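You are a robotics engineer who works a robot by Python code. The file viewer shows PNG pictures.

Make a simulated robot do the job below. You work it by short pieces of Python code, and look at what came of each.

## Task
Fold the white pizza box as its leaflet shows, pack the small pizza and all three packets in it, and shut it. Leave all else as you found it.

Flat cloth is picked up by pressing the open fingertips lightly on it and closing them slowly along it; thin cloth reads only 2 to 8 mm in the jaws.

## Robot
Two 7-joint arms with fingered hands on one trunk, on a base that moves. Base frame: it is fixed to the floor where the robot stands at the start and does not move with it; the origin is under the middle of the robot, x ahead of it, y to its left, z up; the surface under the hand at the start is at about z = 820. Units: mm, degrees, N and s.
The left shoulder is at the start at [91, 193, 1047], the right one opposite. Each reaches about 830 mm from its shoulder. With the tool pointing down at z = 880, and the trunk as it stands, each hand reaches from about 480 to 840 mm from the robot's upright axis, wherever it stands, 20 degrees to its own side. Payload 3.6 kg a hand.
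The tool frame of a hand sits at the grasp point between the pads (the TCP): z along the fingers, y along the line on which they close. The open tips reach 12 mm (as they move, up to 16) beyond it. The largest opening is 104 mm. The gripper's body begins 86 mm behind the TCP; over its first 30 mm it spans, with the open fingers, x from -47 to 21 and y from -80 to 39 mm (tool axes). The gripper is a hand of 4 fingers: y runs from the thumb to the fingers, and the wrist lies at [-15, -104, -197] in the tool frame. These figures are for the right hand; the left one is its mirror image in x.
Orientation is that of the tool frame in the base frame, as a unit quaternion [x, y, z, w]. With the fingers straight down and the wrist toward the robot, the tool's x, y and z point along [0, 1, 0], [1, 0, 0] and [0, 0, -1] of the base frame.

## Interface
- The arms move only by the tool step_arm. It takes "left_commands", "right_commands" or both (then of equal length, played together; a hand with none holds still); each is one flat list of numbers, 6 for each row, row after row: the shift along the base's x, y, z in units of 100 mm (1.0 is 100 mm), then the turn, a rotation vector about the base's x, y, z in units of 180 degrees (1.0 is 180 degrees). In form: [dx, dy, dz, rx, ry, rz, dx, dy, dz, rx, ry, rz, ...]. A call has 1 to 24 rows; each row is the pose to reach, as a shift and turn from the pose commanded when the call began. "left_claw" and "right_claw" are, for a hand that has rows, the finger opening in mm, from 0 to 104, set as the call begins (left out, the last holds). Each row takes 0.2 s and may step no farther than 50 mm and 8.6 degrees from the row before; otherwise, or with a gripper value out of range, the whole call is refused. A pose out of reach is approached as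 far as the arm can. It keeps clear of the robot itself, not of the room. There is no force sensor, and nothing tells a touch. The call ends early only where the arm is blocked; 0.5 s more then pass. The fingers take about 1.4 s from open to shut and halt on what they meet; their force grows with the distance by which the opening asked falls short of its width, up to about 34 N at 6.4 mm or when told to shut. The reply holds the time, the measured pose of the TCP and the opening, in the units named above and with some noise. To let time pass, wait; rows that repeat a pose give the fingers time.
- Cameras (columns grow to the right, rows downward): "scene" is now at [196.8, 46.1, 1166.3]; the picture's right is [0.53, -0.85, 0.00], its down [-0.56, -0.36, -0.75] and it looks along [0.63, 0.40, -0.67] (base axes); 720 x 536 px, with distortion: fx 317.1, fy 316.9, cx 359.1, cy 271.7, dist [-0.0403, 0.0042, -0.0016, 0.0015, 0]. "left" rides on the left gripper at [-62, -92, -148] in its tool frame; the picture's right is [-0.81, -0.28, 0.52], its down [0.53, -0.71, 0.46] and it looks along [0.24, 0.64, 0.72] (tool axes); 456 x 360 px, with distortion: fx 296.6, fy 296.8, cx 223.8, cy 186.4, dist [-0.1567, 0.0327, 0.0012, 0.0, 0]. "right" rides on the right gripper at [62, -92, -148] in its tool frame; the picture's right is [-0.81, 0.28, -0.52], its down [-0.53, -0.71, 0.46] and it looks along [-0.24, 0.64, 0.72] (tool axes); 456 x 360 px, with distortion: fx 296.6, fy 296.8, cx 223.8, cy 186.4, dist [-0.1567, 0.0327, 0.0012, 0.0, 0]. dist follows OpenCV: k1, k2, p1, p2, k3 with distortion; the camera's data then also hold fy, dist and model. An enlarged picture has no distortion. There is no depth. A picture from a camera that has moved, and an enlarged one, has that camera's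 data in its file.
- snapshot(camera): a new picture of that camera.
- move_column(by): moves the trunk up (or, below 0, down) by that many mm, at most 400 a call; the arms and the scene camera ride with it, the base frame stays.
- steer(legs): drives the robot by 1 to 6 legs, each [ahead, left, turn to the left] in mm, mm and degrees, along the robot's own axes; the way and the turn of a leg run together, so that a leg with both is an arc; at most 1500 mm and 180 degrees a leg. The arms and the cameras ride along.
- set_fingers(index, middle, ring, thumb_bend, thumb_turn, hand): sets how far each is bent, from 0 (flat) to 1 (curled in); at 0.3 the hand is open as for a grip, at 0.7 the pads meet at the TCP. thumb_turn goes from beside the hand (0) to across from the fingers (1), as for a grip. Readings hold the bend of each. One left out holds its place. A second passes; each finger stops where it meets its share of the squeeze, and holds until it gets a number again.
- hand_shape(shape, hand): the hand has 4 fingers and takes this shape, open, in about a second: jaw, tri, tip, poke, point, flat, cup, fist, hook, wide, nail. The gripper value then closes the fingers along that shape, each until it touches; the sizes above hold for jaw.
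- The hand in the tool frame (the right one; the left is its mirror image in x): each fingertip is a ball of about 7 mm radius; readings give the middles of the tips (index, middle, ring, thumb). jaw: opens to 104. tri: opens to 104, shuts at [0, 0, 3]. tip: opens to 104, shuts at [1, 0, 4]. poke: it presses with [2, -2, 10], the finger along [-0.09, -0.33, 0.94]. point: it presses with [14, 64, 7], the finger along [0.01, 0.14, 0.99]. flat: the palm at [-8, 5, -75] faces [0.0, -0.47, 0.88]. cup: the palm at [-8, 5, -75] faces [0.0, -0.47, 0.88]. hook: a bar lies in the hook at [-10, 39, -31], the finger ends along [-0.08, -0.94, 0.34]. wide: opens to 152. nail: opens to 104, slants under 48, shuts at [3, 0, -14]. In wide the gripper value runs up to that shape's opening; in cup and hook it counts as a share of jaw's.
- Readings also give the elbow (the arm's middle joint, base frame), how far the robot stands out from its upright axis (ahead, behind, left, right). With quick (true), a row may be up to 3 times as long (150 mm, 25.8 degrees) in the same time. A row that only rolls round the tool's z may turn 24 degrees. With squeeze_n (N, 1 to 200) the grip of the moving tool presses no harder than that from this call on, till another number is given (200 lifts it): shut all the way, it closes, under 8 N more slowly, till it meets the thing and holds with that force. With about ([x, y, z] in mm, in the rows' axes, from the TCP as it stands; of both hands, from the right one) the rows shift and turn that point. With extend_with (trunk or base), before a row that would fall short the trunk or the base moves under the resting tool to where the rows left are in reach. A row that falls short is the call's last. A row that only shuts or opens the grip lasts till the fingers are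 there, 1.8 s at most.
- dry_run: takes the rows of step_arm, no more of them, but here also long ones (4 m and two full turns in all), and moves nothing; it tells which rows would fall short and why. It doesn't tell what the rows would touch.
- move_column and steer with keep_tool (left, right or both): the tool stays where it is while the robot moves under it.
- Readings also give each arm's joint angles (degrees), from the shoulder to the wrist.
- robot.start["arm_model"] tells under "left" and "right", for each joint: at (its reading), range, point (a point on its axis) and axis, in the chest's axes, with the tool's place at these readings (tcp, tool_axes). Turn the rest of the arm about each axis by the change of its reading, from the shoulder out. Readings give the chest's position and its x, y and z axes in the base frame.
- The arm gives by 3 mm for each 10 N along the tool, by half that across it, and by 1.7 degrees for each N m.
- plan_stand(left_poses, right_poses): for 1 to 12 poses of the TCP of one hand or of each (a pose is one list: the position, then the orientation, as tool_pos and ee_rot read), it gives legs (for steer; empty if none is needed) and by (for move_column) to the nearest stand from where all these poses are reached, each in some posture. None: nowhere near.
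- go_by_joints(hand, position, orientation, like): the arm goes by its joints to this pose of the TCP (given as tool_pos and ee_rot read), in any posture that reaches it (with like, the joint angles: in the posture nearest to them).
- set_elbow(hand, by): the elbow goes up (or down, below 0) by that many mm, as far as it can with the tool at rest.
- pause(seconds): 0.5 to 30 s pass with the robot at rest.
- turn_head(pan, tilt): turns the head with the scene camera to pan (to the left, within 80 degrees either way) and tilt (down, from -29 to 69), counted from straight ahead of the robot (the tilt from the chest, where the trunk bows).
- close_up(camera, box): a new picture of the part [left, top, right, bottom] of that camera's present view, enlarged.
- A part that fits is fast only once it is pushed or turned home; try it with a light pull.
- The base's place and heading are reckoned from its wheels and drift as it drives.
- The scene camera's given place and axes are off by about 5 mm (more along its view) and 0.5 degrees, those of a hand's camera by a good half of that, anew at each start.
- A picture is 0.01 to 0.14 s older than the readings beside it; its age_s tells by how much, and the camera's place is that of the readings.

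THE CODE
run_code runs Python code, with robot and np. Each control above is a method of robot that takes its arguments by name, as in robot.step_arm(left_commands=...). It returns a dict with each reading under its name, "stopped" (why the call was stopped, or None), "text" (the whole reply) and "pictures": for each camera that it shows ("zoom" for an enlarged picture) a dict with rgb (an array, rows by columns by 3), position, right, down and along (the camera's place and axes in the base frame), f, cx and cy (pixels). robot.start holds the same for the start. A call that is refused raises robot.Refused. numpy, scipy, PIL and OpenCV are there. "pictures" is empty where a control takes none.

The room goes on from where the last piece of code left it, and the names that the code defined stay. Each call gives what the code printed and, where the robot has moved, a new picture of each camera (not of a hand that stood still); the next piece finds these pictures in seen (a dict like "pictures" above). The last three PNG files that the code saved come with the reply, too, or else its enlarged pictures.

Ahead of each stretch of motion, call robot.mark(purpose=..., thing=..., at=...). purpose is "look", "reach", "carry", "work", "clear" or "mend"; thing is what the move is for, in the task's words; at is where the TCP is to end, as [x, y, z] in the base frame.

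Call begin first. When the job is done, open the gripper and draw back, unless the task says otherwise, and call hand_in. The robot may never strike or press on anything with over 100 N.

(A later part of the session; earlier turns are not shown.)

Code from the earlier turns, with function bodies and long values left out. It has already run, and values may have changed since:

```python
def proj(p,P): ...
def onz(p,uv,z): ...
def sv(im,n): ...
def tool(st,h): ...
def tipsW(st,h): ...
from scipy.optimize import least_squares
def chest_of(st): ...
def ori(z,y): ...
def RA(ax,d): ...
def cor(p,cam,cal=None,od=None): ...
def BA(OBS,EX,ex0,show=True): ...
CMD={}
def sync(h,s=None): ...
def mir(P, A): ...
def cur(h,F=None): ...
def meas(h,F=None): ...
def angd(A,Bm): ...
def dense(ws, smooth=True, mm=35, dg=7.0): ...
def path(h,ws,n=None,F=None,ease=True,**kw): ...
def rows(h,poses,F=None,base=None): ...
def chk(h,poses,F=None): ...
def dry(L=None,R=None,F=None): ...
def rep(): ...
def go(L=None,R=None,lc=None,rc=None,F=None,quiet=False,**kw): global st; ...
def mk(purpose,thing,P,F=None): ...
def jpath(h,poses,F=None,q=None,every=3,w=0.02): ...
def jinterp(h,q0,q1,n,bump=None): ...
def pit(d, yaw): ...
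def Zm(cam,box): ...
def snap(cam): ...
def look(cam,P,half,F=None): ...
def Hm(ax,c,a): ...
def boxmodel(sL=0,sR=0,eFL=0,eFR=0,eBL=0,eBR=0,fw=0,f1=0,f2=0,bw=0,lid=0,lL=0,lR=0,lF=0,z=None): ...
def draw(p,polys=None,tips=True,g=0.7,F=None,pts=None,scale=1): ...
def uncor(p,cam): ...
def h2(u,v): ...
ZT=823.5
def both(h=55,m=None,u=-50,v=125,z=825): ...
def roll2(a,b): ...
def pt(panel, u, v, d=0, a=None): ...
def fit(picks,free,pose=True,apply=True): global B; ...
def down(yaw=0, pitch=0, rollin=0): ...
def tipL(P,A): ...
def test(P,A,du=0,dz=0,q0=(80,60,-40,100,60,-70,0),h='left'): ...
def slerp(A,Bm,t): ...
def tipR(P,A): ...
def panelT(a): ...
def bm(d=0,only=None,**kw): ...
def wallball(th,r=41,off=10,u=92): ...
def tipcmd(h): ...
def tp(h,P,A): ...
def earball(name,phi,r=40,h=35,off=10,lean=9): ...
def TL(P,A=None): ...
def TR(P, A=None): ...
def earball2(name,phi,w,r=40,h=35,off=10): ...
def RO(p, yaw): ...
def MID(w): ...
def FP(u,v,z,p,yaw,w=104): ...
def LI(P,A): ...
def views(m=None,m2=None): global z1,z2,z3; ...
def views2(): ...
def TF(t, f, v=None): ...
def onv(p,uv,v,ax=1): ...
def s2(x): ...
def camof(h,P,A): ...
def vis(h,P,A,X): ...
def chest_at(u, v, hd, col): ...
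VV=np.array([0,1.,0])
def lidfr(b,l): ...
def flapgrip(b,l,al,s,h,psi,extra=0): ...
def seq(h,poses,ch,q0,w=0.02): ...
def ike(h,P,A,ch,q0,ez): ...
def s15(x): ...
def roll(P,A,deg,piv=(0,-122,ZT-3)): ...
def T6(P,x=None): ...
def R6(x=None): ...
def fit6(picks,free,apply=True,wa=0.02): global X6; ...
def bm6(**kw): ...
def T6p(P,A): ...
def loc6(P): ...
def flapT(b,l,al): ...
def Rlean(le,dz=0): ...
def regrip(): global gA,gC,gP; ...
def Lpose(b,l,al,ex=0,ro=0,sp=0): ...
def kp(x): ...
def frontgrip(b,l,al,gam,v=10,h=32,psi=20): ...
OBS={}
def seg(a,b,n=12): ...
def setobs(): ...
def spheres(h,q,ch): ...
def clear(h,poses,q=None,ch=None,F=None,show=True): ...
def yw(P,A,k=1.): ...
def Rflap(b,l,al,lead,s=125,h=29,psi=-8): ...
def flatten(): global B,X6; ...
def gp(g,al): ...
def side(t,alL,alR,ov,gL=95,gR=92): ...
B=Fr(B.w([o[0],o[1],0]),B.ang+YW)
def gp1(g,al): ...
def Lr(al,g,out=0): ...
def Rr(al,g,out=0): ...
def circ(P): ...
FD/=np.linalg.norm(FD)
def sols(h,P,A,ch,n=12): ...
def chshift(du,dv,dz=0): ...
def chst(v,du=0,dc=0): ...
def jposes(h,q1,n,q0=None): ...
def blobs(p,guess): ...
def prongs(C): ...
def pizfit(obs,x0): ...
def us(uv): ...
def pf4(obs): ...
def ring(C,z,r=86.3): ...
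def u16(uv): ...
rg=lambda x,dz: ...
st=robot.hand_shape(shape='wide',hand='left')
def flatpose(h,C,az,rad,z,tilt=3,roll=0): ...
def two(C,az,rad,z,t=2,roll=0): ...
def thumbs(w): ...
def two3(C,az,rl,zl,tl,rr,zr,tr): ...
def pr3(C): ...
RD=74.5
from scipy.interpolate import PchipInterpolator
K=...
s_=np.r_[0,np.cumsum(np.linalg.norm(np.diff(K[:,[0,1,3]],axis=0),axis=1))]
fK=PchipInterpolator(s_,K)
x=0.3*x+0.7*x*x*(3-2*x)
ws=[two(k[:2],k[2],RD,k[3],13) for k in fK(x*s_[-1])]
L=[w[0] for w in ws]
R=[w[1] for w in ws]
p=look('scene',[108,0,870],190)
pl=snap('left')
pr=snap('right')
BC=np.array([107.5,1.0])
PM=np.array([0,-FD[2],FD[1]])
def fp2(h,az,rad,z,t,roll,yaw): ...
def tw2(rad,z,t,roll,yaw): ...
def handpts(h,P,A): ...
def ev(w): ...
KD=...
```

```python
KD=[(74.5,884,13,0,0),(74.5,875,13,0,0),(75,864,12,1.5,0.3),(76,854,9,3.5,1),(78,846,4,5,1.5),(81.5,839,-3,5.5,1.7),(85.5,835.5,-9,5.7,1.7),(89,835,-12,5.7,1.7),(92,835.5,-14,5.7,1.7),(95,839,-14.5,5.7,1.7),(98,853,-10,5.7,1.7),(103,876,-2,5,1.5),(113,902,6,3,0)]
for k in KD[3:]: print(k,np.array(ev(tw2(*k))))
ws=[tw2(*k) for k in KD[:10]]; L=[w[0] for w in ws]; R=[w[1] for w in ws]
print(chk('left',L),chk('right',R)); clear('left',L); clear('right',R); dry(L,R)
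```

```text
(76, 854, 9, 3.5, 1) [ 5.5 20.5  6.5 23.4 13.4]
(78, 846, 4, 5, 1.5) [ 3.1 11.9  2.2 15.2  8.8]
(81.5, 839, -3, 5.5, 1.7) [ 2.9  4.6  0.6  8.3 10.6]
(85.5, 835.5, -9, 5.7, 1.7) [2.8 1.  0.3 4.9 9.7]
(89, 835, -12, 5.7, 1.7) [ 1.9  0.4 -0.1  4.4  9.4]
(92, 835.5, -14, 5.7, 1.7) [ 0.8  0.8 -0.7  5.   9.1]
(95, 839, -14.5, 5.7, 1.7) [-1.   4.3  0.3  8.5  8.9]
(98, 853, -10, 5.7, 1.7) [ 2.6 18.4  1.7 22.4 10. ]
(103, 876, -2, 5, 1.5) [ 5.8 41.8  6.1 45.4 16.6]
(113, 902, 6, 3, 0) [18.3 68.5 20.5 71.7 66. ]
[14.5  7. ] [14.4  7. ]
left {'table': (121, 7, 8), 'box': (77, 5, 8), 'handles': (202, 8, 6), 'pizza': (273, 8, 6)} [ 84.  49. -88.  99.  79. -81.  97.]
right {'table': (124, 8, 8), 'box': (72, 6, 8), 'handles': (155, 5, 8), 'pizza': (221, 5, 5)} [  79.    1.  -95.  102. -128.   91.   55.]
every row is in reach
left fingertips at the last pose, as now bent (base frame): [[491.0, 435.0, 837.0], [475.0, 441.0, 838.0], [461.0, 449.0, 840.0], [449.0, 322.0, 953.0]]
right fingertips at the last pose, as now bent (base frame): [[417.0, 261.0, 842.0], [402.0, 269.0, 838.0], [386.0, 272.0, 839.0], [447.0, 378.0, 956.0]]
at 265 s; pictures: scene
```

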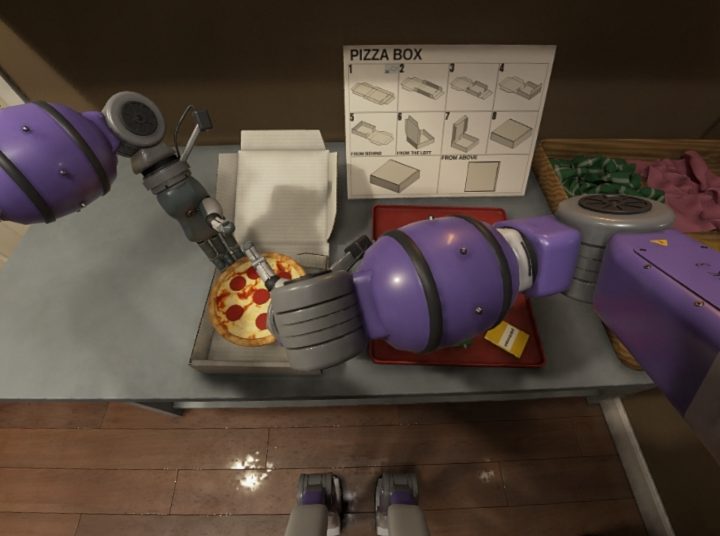

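```python
Kd=np.array(KD,float); idx=[0,1,2,2.7,3.3,3.8,4.25,4.7,5.15,5.6,6.1,6.7,7.4,8.2,9]
fD=PchipInterpolator(np.arange(len(Kd)),Kd)
ws=[tw2(*fD(i)) for i in idx]; L=[w[0] for w in ws]; R=[w[1] for w in ws]
print(chk('left',L),chk('right',R))
mk('carry','small pizza',R[-1][0])
go(L,R); pr3(BC)
p=look('scene',[108,0,850],190); sv(draw(p,bm(),scale=1.5),'a.png')
pl=snap('left'); pr=snap('right'); sv(np.hstack([draw(pl,bm(),scale=1.6),draw(pr,bm(),scale=1.6)]),'c.png')
```

```text
[12.1  3.3] [11.6  3.3]
left P [135.    8.7 884.6] err [-1.1  0.6  2.1] 0.2 w 151.8 q [ 84  49 -89  99  80 -81  97] el [ -11.  250. 1172.]
right P [ 96.  -17.7 887.2] err [ 1.8  2.8 -0.3] 0.2 w 151.3 q [  80    1  -96  101 -128   90   55] el [  60. -326. 1117.]
left [[183.8, 58.7, 836.7], [170.0, 69.4, 837.7], [161.7, 82.6, 841.1]] [95.6 92.7 97.9] [[-6.1, 83.2, -14.5], [11.3, 82.5, -12.9], [26.6, 84.0, -17.0], [-0.1, -84.2, -14.9]]
right [[55.3, -76.0, 840.3], [44.5, -63.3, 837.9], [30.5, -54.7, 839.6]] [93. 90. 95.] [[5.5, 83.7, -14.5], [-11.2, 82.9, -12.6], [-27.1, 83.0, -17.3], [0.7, -83.6, -15.2]]
Traceback (most recent call last):
  File "code195", line 7, in <module>
    p=look('scene',[108,0,850],190); sv(draw(p,bm(),scale=1.5),'a.png')
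  File "code16", line 6, in look
    p=snap(cam); W=F.w(P); uv=proj(p,W)[0]; d=np.linalg.norm(W-p['position']); r=half*p['f']/d
                              ~~~~^^^^^
  File "code3", line 14, in proj
    K,d=Kd(p)
        ~~^^^
TypeError: 'numpy.ndarray' object is not callable
at 268 s; pictures: scene, right, left
```

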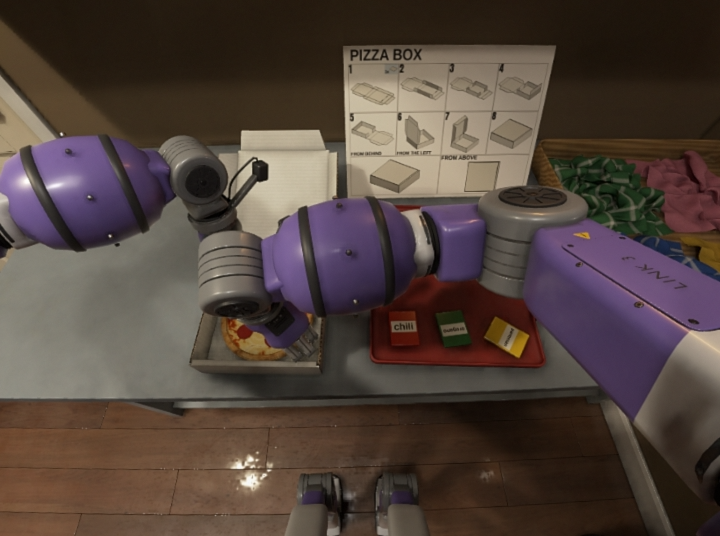

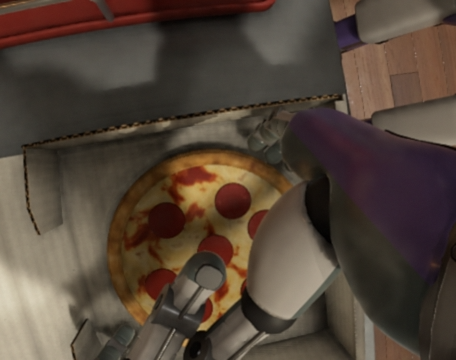

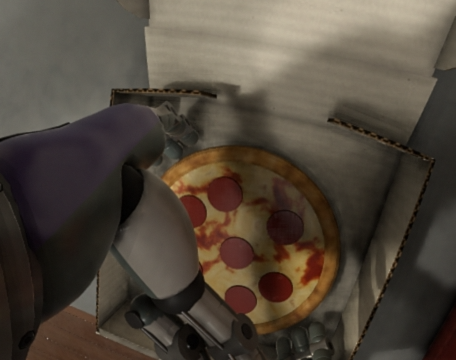

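```python
def Kd(p):
    K=np.array([[p['f'],0,p['cx']],[0,p.get('fy',p['f']),p['cy']],[0,0,1.]])
    d=np.array(p.get('dist',[0,0,0,0,0]),float)
    return K,d
pl=snap('left'); pr=snap('right')
o6=[(pl,k,np.array(uv,float)) for k,uv in dict(A=(225,193),Bk=(285,227),C=(236,252),E=(275,286),F=(240,298)).items()]+[(pr,k,np.array(uv,float)) for k,uv in dict(A=(162,284),Bk=(165,219),C=(216,249),E=(232,200)).items()]
x6=pizfit(o6,np.array([108,0,835,0,0,-26.]))
pol=bm(); pol['a']=rg(x6,-3)
sv(np.hstack([draw(pl,pol,scale=1.6),draw(pr,pol,scale=1.6)]),'c.png')
pk=look('scene',[70,-340,840],150); sv(draw(pk,None,scale=1.5),'a.png')
pk2=[look('scene',[72,v,840],50) for v in(-243,-335,-427)]
sv(np.hstack([draw(q,None) for q in pk2]),'b.png')
```

```text
[ 99.4   6.3 828.6   0.5  -1.4 -26.4] 3.6
at 268 s; pictures: c.png, a.png
```

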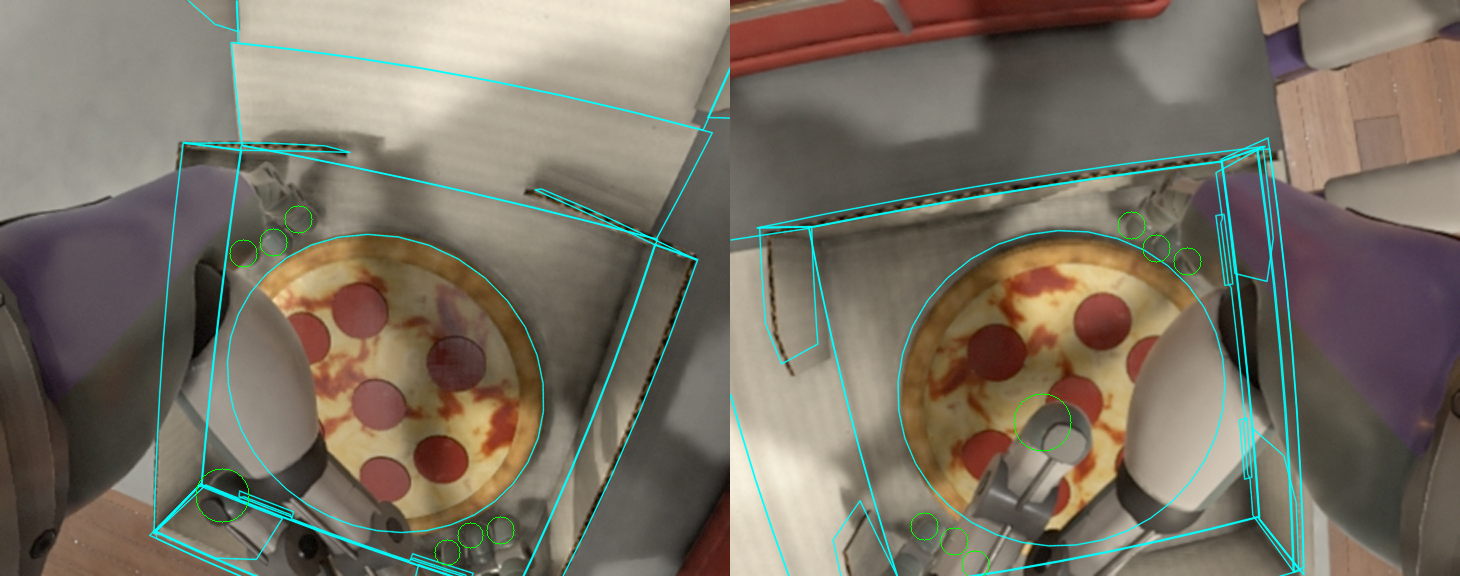

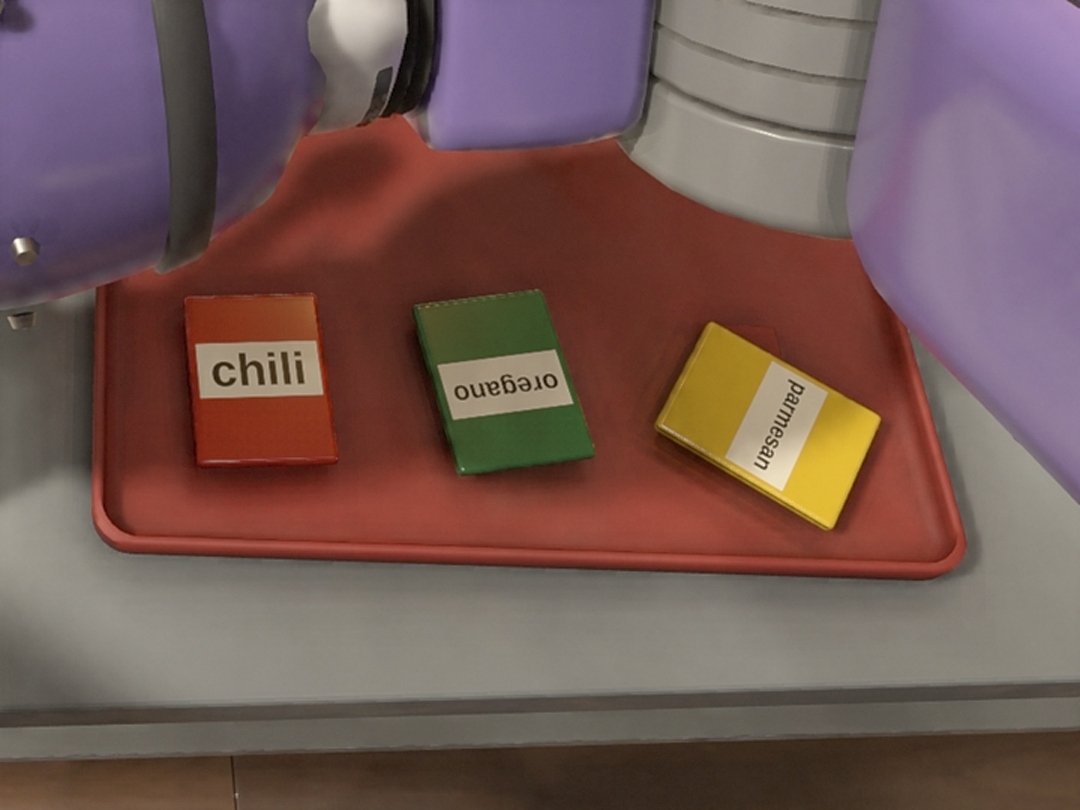

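```python
PKuv=dict(chili=[(185,297),(315,293),(338,461),(197,465)],oregano=[(414,306),(541,290),(595,455),(458,472)],parmesan=[(711,321),(881,416),(831,527),(655,425)])
def pkinfo(Q):
    c=Q.mean(0); e1=(Q[1]-Q[0]+Q[2]-Q[3])/2; e2=(Q[3]-Q[0]+Q[2]-Q[1])/2
    if np.linalg.norm(e1)>np.linalg.norm(e2): e1,e2=e2,e1
    return c,np.linalg.norm(e1),np.linalg.norm(e2),np.degrees(np.arctan2(e1[1],e1[0])),np.degrees(np.arctan2(e2[1],e2[0]))
PK={}
for k,uv in PKuv.items():
    Q=B.l(onz(pk,np.array([s15(a) for a in uv]),842)); PK[k]=Q; print(k,[np.round(a,1) for a in pkinfo(Q)])
def dn(az,pitch=0):
    y=np.array([np.cos(np.radians(az)),np.sin(np.radians(az)),0]); p=np.radians(pitch)
    return ori(np.array([0,0,-1.])*np.cos(p)+y*np.sin(p),y*np.cos(p)+np.array([0,0,1.])*np.sin(p))
ch=chest_of(st); print(B.l(ch[0]))
for nm,P,az in(('chili',[72,-240,840],-90),('chili',[72,-240,840],0),('chili',[72,-240,840],90),('oreg',[76,-335,840],7),('oreg',[76,-335,840],97),('oreg',[76,-335,840],-83),('parm',[62,-428,840],-34),('parm',[62,-428,840],56),('box',[100,0,840],-60),('box',[100,0,840],0),('box',[100,0,840],45),('box',[100,0,840],90)):
    print(nm,az,[q.round().astype(int).tolist() for q in sols('right',np.array(P,float),dn(az),ch,8)])
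```

```text
chili [array([  77.6, -241.7,  842. ]), np.float64(49.0), np.float64(64.2), np.float64(-87.8), np.float64(-178.2)]
oregano [array([  77.5, -329.2,  842. ]), np.float64(48.9), np.float64(63.7), np.float64(-82.2), np.float64(-172.6)]
parmesan [array([  62.4, -421.6,  842. ]), np.float64(49.1), np.float64(63.8), np.float64(144.6), np.float64(-124.4)]
[-234.5 -159.1 1270.3]
chili -90 [[13, -21, -23, 105, -61, -114, 92], [80, 17, -104, 105, -119, 114, 5], [13, -21, -23, 104, 119, 114, -88]]
chili 0 [[40, 41, -73, 130, -3, -87, 78], [106, 18, -146, 130, -163, 79, -38]]
chili 90 [[51, 51, -66, 114, 74, -53, -41], [48, 50, -62, 114, -107, 55, 139]]
oreg 7 [[40, 63, -71, 133, 4, -65, 75], [6, 46, -29, 133, 7, -67, 45]]
oreg 97 [[52, 62, -66, 108, 94, -54, -68], [51, 62, -64, 108, -86, 55, 113]]
oreg -83 [[75, 36, -100, 116, 47, -114, 170], [75, 36, -100, 116, -133, 114, -10], [12, -4, -19, 116, 133, 114, -96]]
parm -34 [[42, 68, -74, 133, 5, -85, 110], [-2, -18, 17, 133, 163, 72, -171]]
parm 56 [[47, 83, -74, 117, 85, -21, -34], [47, 83, -74, 117, -95, 21, 146]]
box -60 []
box 0 [[71, -4, -100, 93, -163, 94, -78], [49, -4, -79, 93, -6, -96, 78], [39, -7, -69, 93, 163, 94, -112]]
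box 45 [[59, 9, -83, 100, 17, -68, 45]]
box 90 [[56, 8, -68, 89, 53, -63, -25], [103, 0, -130, 89, -101, 13, -171]]
at 268 s; pictures: none, as the robot has not moved
```

```python
def tipsT(h,w):
    T=np.array([[6,7+w/2,3.5],[-11,7+w/2,4],[-27.5,8+w/2,0],[0,-8-w/2,2.5]]); return T*([-1,1,1] if h=='left' else 1)
def vori(pe,gam,yaw=0):
    p=np.radians(pe); g=np.radians(gam); n=np.array([-np.sin(p),0,-np.cos(p)])
    return RA([0,0,1],yaw)@ori(-np.sin(g)*VV+np.cos(g)*n,-np.cos(g)*VV-np.sin(g)*n)
def lidpose(b,l,s,vf,pe,gam,yaw=0,w=70,gap=0,du=0):
    # left hand; the finger nearest the lid's outer face touches it; middle finger at (s,vf)
    H,d,n=lidfr(b,l); A=vori(pe,gam,yaw); T=tipsT('left',w)@A.T
    P=H+s*d+vf*VV-T[1]; P=P-n*(((P+T[:3]-H)@n).max()+8.5+gap)
    return P+[du,0,0],A
def inlid(h,P,A,b,l,w=70,du=0):
    H,d,n=lidfr(b,l); X=P+tipsT(h,w)@A.T-H-[du,0,0]; return np.c_[X@d,X[:,1],X@n]
ch0=chest_of(st)
def chs(du,dv,dz): return ch0[0]+B.R@np.array([du,dv,dz]),ch0[1]
print(st['trunk travel left (down, up)'])
for dz in(0,-100):
  for nm,ps in(('start',lidpose(29.4,-4.7,140,76,140,75,0)),('start y25',lidpose(29.4,-4.7,135,76,140,80,25)),('start y35',lidpose(29.4,-4.7,135,72,135,85,35)),('mid',lidpose(60,30,140,76,90,55,15,du=25)),('V55',lidpose(72,53,140,54,40,25,0,du=50)),('V28',lidpose(90,62,140,31,35,25,0,du=50))):
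    print(dz,nm,ps[0].round(),(ps[0]+ps[1]@[15,-104,-197]).round(),[q.round().astype(int).tolist() for q in sols('left',ps[0],ps[1],chs(15,160,dz),6)])
```

```text
[-488.0, 48.0]
0 start [374.  91. 932.] [331. 308. 960.] []
0 start y25 [366.  79. 930.] [226. 248. 973.] [[52, 33, -50, 72, 111, -22, 67], [51, 33, -49, 72, -70, 23, -112]]
0 start y35 [365.  66. 927.] [189. 193. 978.] [[50, 35, -56, 84, -163, 14, -18], [42, 28, -40, 84, -143, 20, -51], [37, 22, -30, 84, 44, -24, 114]]
0 mid [ 234.   94. 1018.] [ 204.  315. 1003.] [[35, 15, 3, 80, -78, 79, -171], [79, 52, -96, 80, -163, -49, -43], [43, 40, -34, 80, 139, -56, -6]]
0 V55 [191.  94. 990.] [ 289.  271. 1083.] [[68, 35, -53, 68, 126, -86, -47], [113, 30, -143, 68, -163, -73, -87]]
0 V28 [126.  71. 942.] [ 216.  248. 1044.] [[46, 34, -34, 87, 109, -84, -44], [67, 46, -70, 87, -46, 66, 125], [113, 34, -145, 87, -163, -55, -99]]
-100 start [374.  91. 932.] [331. 308. 960.] [[96, 29, -119, 42, -163, -61, 22], [74, 27, -51, 42, 129, -68, 45], [74, 27, -51, 42, -50, 67, -135]]
-100 start y25 [366.  79. 930.] [226. 248. 973.] [[57, 41, -48, 88, 86, -26, 102], [56, 41, -48, 88, -94, 26, -78], [85, 48, -92, 88, 147, -4, 63]]
-100 start y35 [365.  66. 927.] [189. 193. 978.] [[51, 37, -46, 99, -150, 31, -30], [43, 29, -31, 99, 36, -38, 133], [98, 45, -111, 99, 163, 25, 56]]
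-100 mid [ 234.   94. 1018.] [ 204.  315. 1003.] [[46, 44, -27, 94, -48, 52, -167], [65, 57, -60, 94, -16, 42, 171], [47, 46, -31, 94, 135, -50, 11]]
-100 V55 [191.  94. 990.] [ 289.  271. 1083.] [[79, 41, -58, 78, 134, -84, -36]]
-100 V28 [126.  71. 942.] [ 216.  248. 1044.] [[59, 44, -43, 98, 121, -78, -33], [70, 50, -60, 98, -48, 69, 141]]
at 268 s; pictures: none, as the robot has not moved
```

```python
def withcmd(h,P,A,f):
    sv_=CMD[h]; CMD[h]=(B.w(P),B.R@A)
    try: return f()
    finally: CMD[h]=sv_
def pkgrip(c,az,z,xo=8,pitch=0):
    A=dn(az,pitch); return np.array([c[0],c[1],z])+A@np.array([xo,0,-3.]),A
KE=np.array([KD[9],(97.5,849,-12,5.7,1.7),(99.5,862,-7,5.7,1.7),(103,878,-1,5,1.5),(112,900,5,3,0.5)],float)
ws=[tw2(*k) for k in KE[1:]]; L1=[w[0] for w in ws]; R1=[w[1] for w in ws]
for k in KE[1:]: print(np.array(ev(tw2(*k))))
cP=PK['parmesan'].mean(0); Ph,Ah=pkgrip(cP,144.6,839+42)
PR0,AR0=R1[-1]; PL0,AL0=L1[-1]
R2=withcmd('right',PR0,AR0,lambda:path('right',[(PR0+[-8,-75,22],slerp(AR0,Ah,0.2)),(Ph+[0,90,55],slerp(AR0,Ah,0.8)),(Ph,Ah)]))
Ast=vori(140,80,25); Pst=np.array([275,55,1035.])
L2=withcmd('left',PL0,AL0,lambda:path('left',[(PL0+[35,30,45],slerp(AL0,Ast,0.25)),(Pst,Ast)],n=len(R2)))
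print(len(R2),chk('left',L1+L2),chk('right',R1+R2),PR0,PL0,Ph)
OBS['handles']=np.vstack([B.w(seg(np.array([128,v,882.]),np.array([238,v,882.]))) for v in(-188,-481)]); OBS['pizza']=B.w(np.array([[99,6,836.]])); setobs()
clear('left',L1+L2); clear('right',R1+R2); jpath('right',R1+R2,every=4); dry(L1+L2,R1+R2)
```

```text
[ 2.3 14.4  1.3 18.4  9.4]
[ 3.1 27.5  2.4 31.3 10.8]
[ 6.8 43.8  7.  47.3 20.1]
[16.7 66.5 18.8 69.7 59.2]
16 [32.2  6.3] [31.7  7.1] [ 69.6 -47.9 968.7] [160.5  35.1 964.8] [  57.7 -428.2  884. ]
left {'table': (135, 0, 8), 'box': (89, 0, 8), 'handles': (227, 0, 6), 'pizza': (145, 0, 8)} [ 53.  68. -55.  97. 142. -22.  58.]
right {'table': (135, 19, 8), 'box': (83, 0, 8), 'handles': (89, 19, 8), 'pizza': (144, 0, 8)} [ 64.  64. -68. 101. -77.  89.  67.]
0 [  80.    3.  -96.  106. -129.   91.   57.] 0.0 0.0 [  63. -336. 1118.]
4 [  81.   16.  -92.  132. -139.   93.   70.] 0.0 0.0 [  62. -405. 1125.]
8 [  79.   29.  -79.  138. -118.   97.   80.] 0.0 0.0 [  43. -475. 1133.]
12 [ 74.  47. -70. 133. -99.  92.  82.] 0.0 0.0 [ -10. -558. 1145.]
16 [ 68.  61. -67. 118. -83.  89.  76.] 0.0 0.0 [ -67. -609. 1162.]
19 [ 64.  64. -68. 101. -77.  89.  67.] 0.0 0.0 [ -87. -619. 1161.]
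every row is in reach
left fingertips at the last pose, as now bent (base frame): [[617.0, 505.0, 976.0], [609.0, 494.0, 965.0], [599.0, 489.0, 954.0], [519.0, 447.0, 1098.0]]
right fingertips at the last pose, as now bent (base frame): [[460.0, -50.0, 898.0], [464.0, -33.0, 897.0], [469.0, -17.0, 901.0], [623.0, -87.0, 899.0]]
at 268 s; pictures: scene
```

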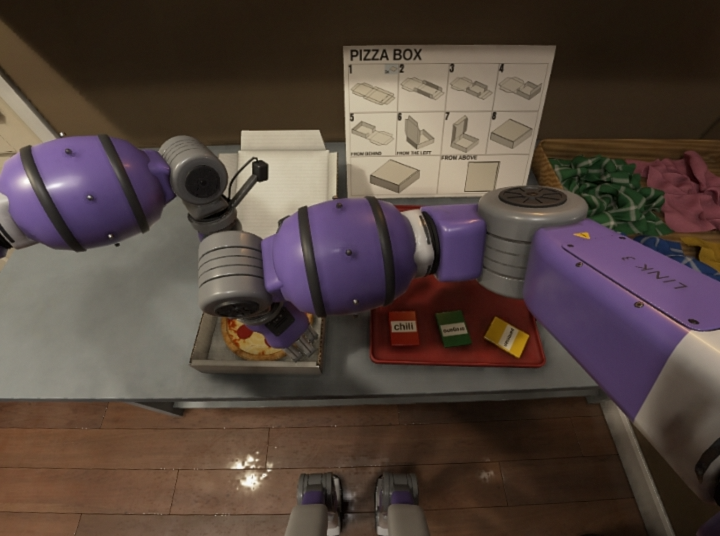

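```python
mk('clear','small pizza',R1[-1][0])
if go(L1,R1,quiet=True):
    mk('reach','parmesan packet',Ph)
    go(L2,R2,lc=70,rc=72)
print(st['right_fingertips'],st['left_fingertips'])
pol={k:np.array(v) for k,v in PK.items()}
p=snap('scene'); sv(draw(p,{**bm(),**pol},scale=1.5),'a.png')
pr=snap('right'); sv(draw(pr,pol,scale=2),'c.png')
```

```text
left P [ 273.9   54.3 1036.7] err [-1.1 -0.7  1.7] 0.2 w 71.2 q [ 53  68 -55  97 142 -22  58] el [-126.  314. 1161.]
right P [  58.7 -427.2  884.3] err [1.  0.9 0.3] 0.2 w 71.0 q [ 65  64 -69 100 -76  89  67] el [ -86. -619. 1161.]
[[5.7, 43.4, 3.2], [-11.1, 43.3, 4.3], [-28.4, 43.7, 0.9], [0.0, -44.3, 2.5]] [[-6.0, 42.0, 4.6], [11.5, 41.9, 4.0], [27.7, 43.1, -0.1], [-0.4, -43.0, 3.7]]
at 274 s; pictures: scene, right, left, a.png, c.png
```

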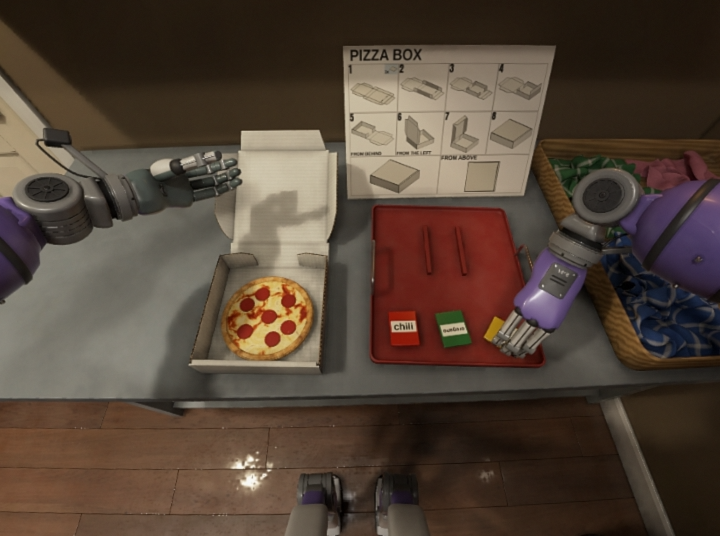

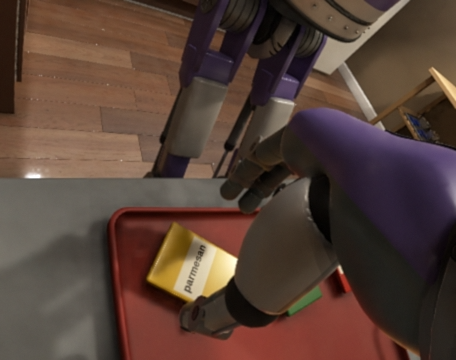

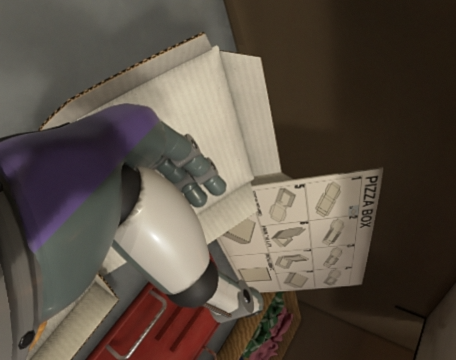

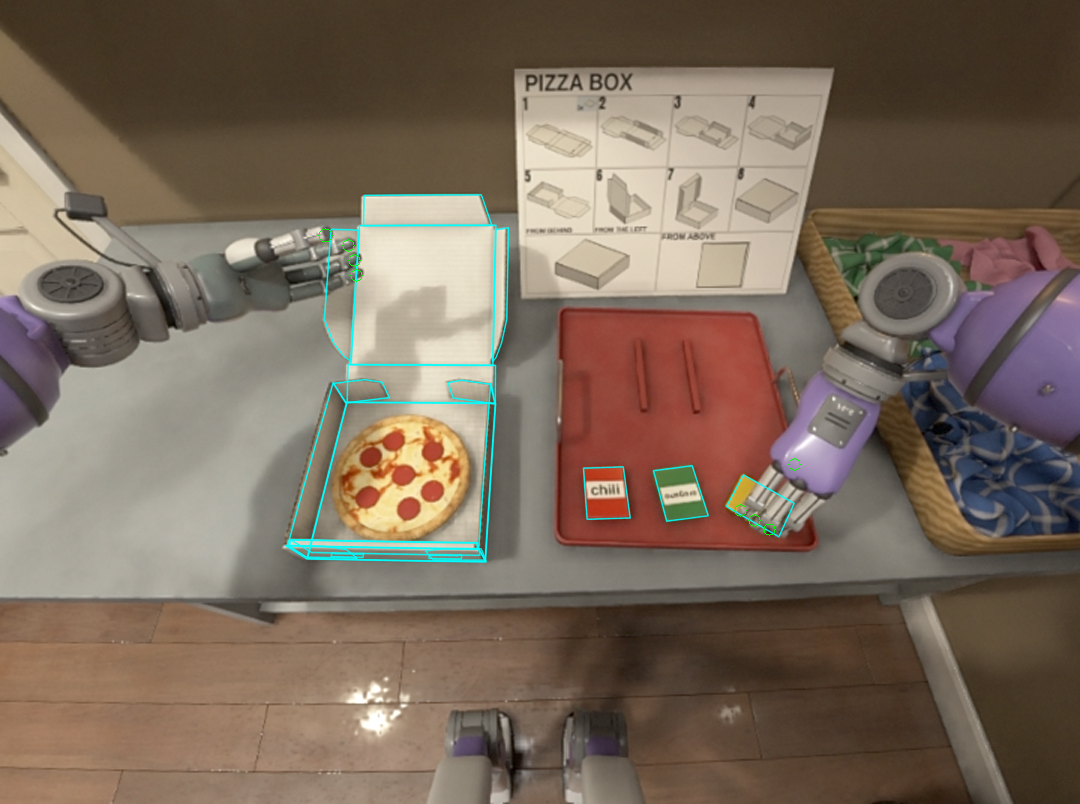

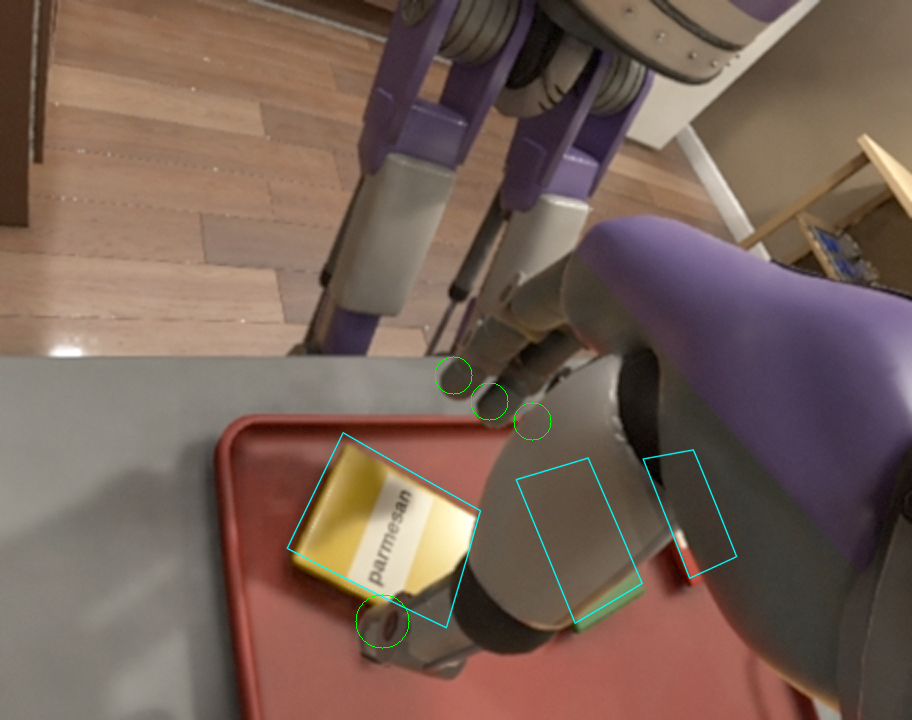

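```python
def tri2(ob,x0):
    s=least_squares(lambda x: np.concatenate([(proj(p_,B.w(x))[0]-uv)/p_['f']*np.linalg.norm(B.w(x)-p_['position']) for p_,uv in ob]),x0); return s.x,s.fun
zr=look('right',[62,-422,840],55); sv(draw(zr,{'p':PK['parmesan']},scale=2),'c.png')
for bias in((0,0),(3,6)):
    for a,b in(((831,527),(349,445)),((881,416),(294,556))):
        x,r=tri2([(pk,s15(a)),(pr,s2(np.array(b)-bias))],[60,-430,840]); print(bias,x.round(1),r.round(1))
zs=look('scene',[77,-285,840],75); sv(draw(zs,None,scale=1.5),'a.png')
```

```text
(0, 0) [  26.4 -433.5  840.9] [-1.6 -2.  -2.1 -2.5]
(0, 0) [  65.5 -461.3  842.4] [-1.  -1.5 -1.4 -1.7]
(3, 6) [  25.4 -433.7  841.4] [-0.8 -1.  -1.1 -1.3]
(3, 6) [  64.5 -461.5  842.7] [-0.4 -0.6 -0.6 -0.7]
at 274 s; pictures: c.png, a.png
```

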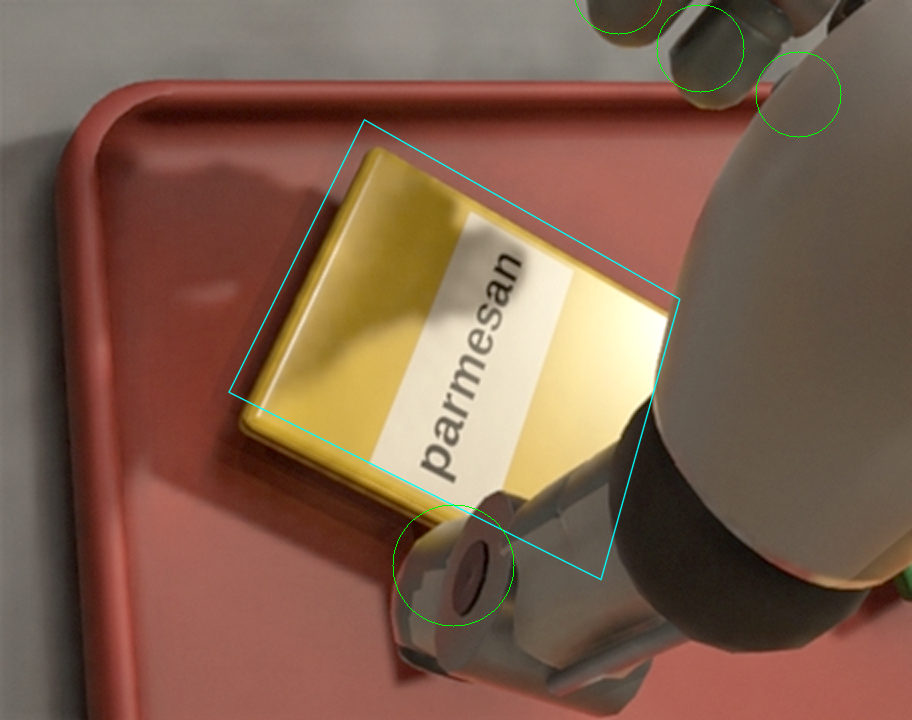

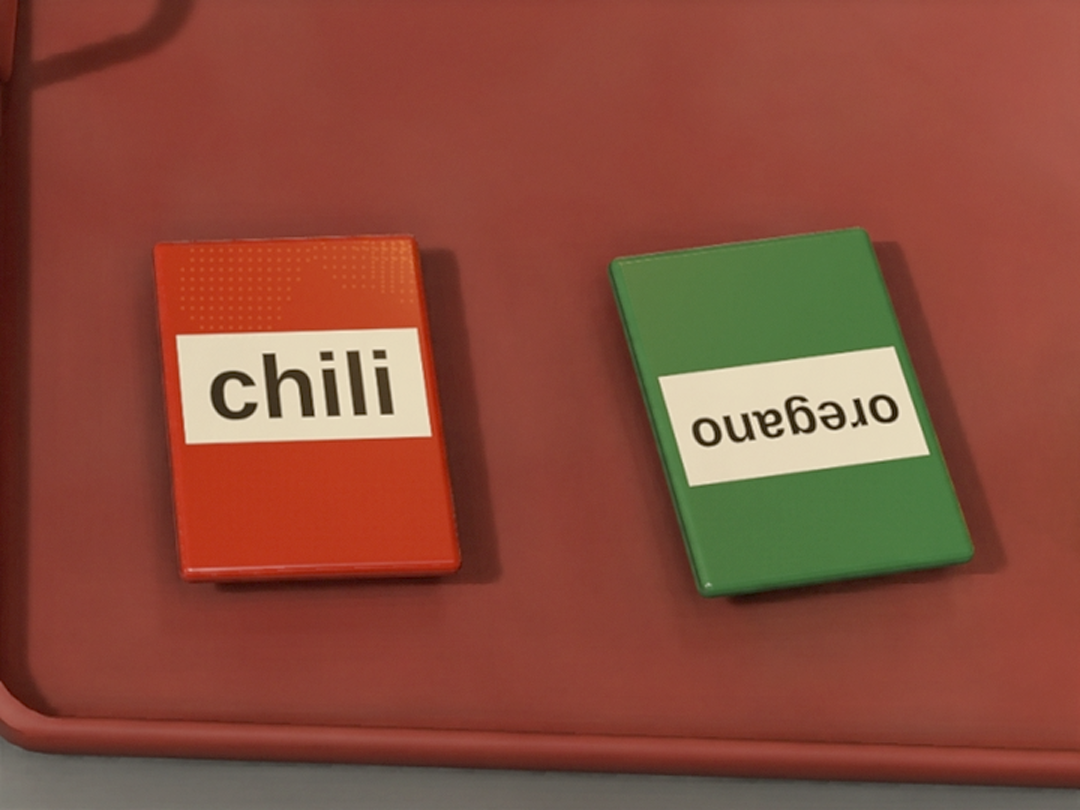

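```python
Pg,Ag=pkgrip(cP+[-0.5,0,0],144.6,838.5,xo=9)
mk('reach','parmesan packet',Pg)
go(None,path('right',[(Pg,Ag)],n=4),quiet=True)
go(None,[(Pg,Ag)],rc=0,squeeze_n=10)
print(st['right_fingertips'],[round(B.l(t)[2],1) for t in tipsW(st,'right')])
zr=look('right',[62,-422,840],55); sv(draw(zr,None,scale=1.6),'c.png')
zs=look('scene',[62,-422,850],70); sv(draw(zs,None),'a.png')
```

```text
left P [ 274.6   56.  1036.4] err [-0.4  1.   1.4] 0.1 w 71.2 q [ 53  68 -55  97 142 -22  58] el [-128.  317. 1165.]
right P [  56.2 -427.   846.7] err [-0.5  1.9  5.2] 1.2 w 53.1 q [ 62  61 -70  95 -78  87  63] el [ -78. -607. 1146.]
[[5.4, 41.2, 3.8], [-11.7, 28.3, 4.1], [-27.7, 20.5, 1.1], [0.6, -33.8, 2.6]] [np.float64(843.7), np.float64(843.1), np.float64(845.8), np.float64(843.5)]
at 277 s; pictures: scene, right, c.png, a.png
```

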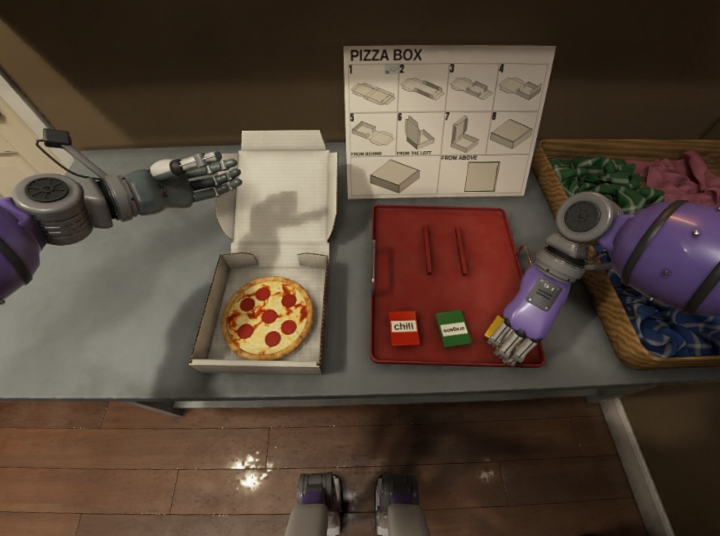

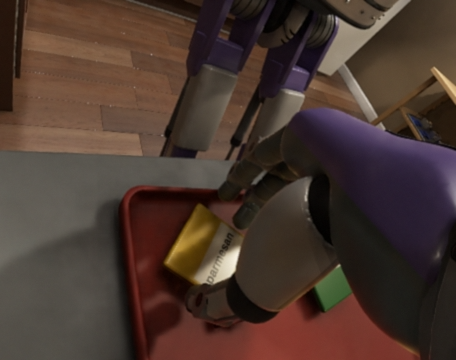

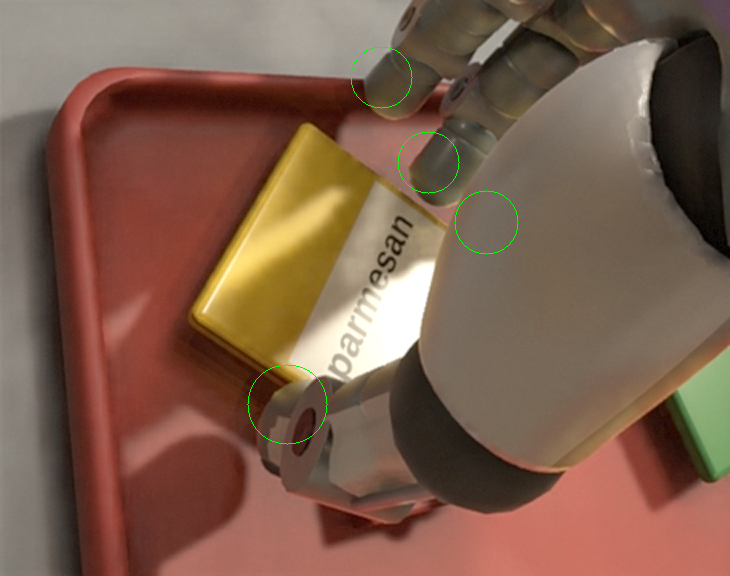

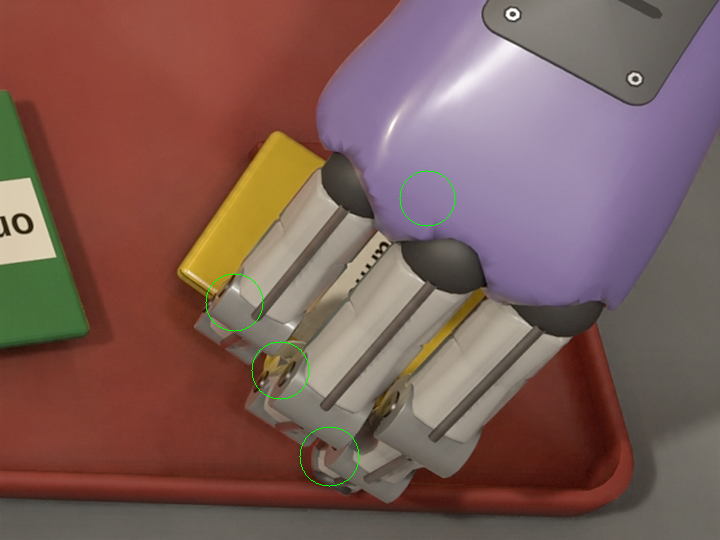

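```python
print(B.l(onz(zs,np.array([(277,131),(177,270)],float),842)).round(1),PK['parmesan'].round(1))
print('rim',B.l(onz(zs,np.array([(200,473),(200,485),(500,484),(500,497)],float),837)).round(1))
print(np.array([B.l(t) for t in tipsW(st,'right')]).round(1))
```

```text
[[ 101.7 -414.7  842. ]
 [  64.9 -382.2  842. ]] [[ 100.5 -409.7  842. ]
 [  64.3 -462.1  842. ]
 [  24.4 -433.9  842. ]
 [  60.4 -381.   842. ]]
rim [[  17.2 -379.6  837. ]
 [  14.4 -379.   837. ]
 [  15.2 -448.8  837. ]
 [  12.2 -448.   837. ]]
[[  19.4 -407.6  843.7]
 [  39.8 -401.1  843.1]
 [  55.5 -392.6  845.8]
 [  83.4 -447.   843.5]]
at 277 s; pictures: none, as the robot has not moved
```

```python
Pg2,Ag2=pkgrip([62.8,-423.0],139,838.5,xo=2)
P0,A0=cur('right')
mk('mend','parmesan packet',Pg2)
go(None,[(P0+[0,0,7],A0),((P0+Pg2)/2+[0,0,8],slerp(A0,Ag2,0.5)),(Pg2+[0,0,7],Ag2),(Pg2+[0,0,2],Ag2),(Pg2,Ag2)],rc=62)
print(st['right_fingertips'],np.array([B.l(t) for t in tipsW(st,'right')]).round(1))
if abs(meas('right')[0][2]-Pg2[2])<2.2:
    go(None,[(Pg2,Ag2)],rc=0,squeeze_n=10)
    print(st['right_fingertips'],[round(B.l(t)[2],1) for t in tipsW(st,'right')])
zr=look('right',[62,-422,840],55); sv(draw(zr,None,scale=1.6),'c.png')
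zs=look('scene',[62,-422,850],70); sv(draw(zs,None),'a.png')
```

```text
left P [ 274.4   55.5 1035.8] err [-0.6  0.5  0.8] 0.3 w 71.2 q [ 53  68 -55  97 142 -22  58] el [-128.  317. 1165.]
right P [  62.8 -423.5  843.7] err [1.3 1.  2.2] 0.3 w 61.8 q [ 61  61 -70  95 -78  84  67] el [ -84. -610. 1145.]
[[5.7, 38.4, 3.6], [-10.0, 37.2, 3.7], [-27.4, 39.0, -0.2], [-0.2, -38.6, 2.8]] [[  30.  -402.7  840.3]
 [  41.2 -391.6  840.1]
 [  51.2 -377.3  844. ]
 [  92.2 -448.6  840.7]]
at 278 s; pictures: scene, right, c.png, a.png
```

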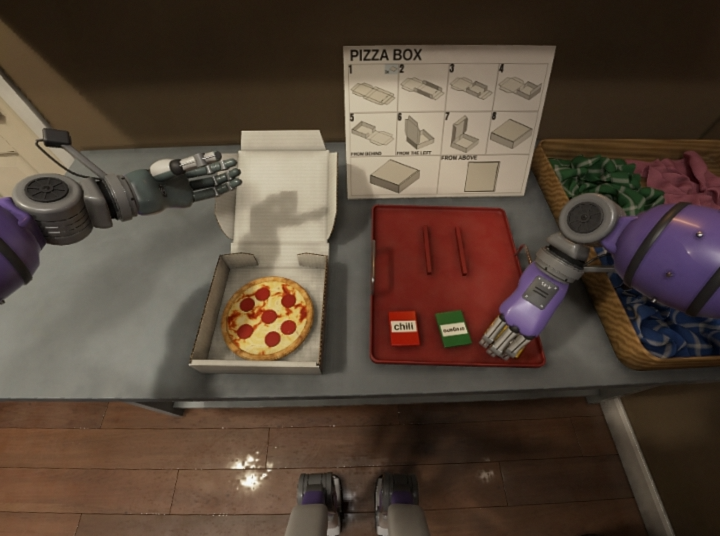

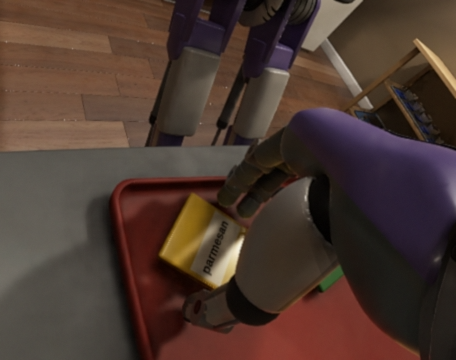

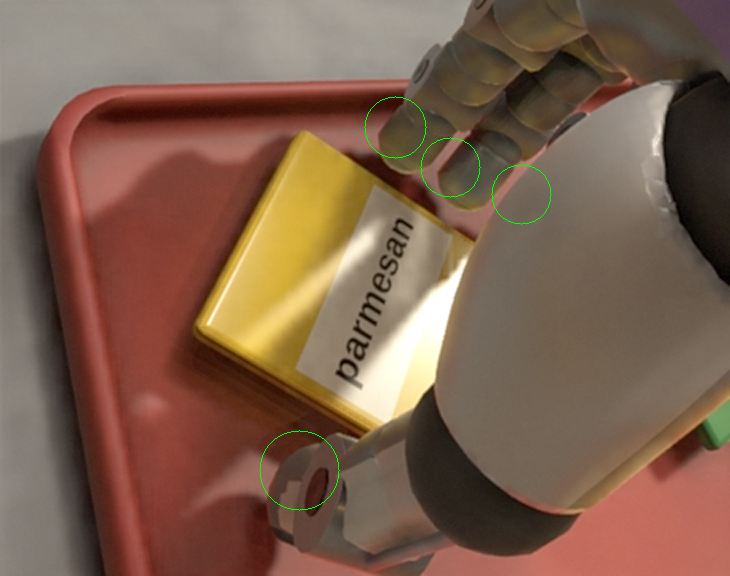

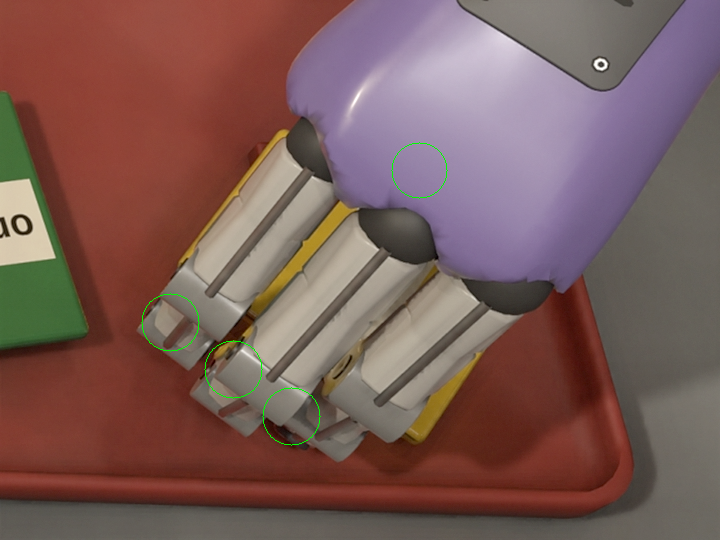

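```python
Pg3=Pg2+[0,0,-2]
mk('reach','parmesan packet',Pg3)
go(None,[(Pg3,Ag2)]*3,rc=0,squeeze_n=10)
print(st['right_fingertips'],[round(B.l(t)[2],1) for t in tipsW(st,'right')])
zr=look('right',[62,-422,840],55); sv(draw(zr,None,scale=1.6),'c.png')
```

```text
left P [ 274.4   55.4 1035.6] err [-0.6  0.4  0.6] 0.1 w 71.2 q [ 53  68 -55  97 142 -22  58] el [-128.  317. 1165.]
right P [  61.9 -423.6  840.6] err [0.4 0.9 1.1] 0.3 w 46.3 q [ 61  61 -70  94 -78  83  67] el [ -83. -609. 1142.]
[[6.4, 29.0, 4.0], [-10.3, 27.6, 4.8], [-27.0, 27.5, 0.6], [0.1, -33.6, 3.7]] [np.float64(836.7), np.float64(835.9), np.float64(840.1), np.float64(836.8)]
at 279 s; pictures: scene, right, c.png
```

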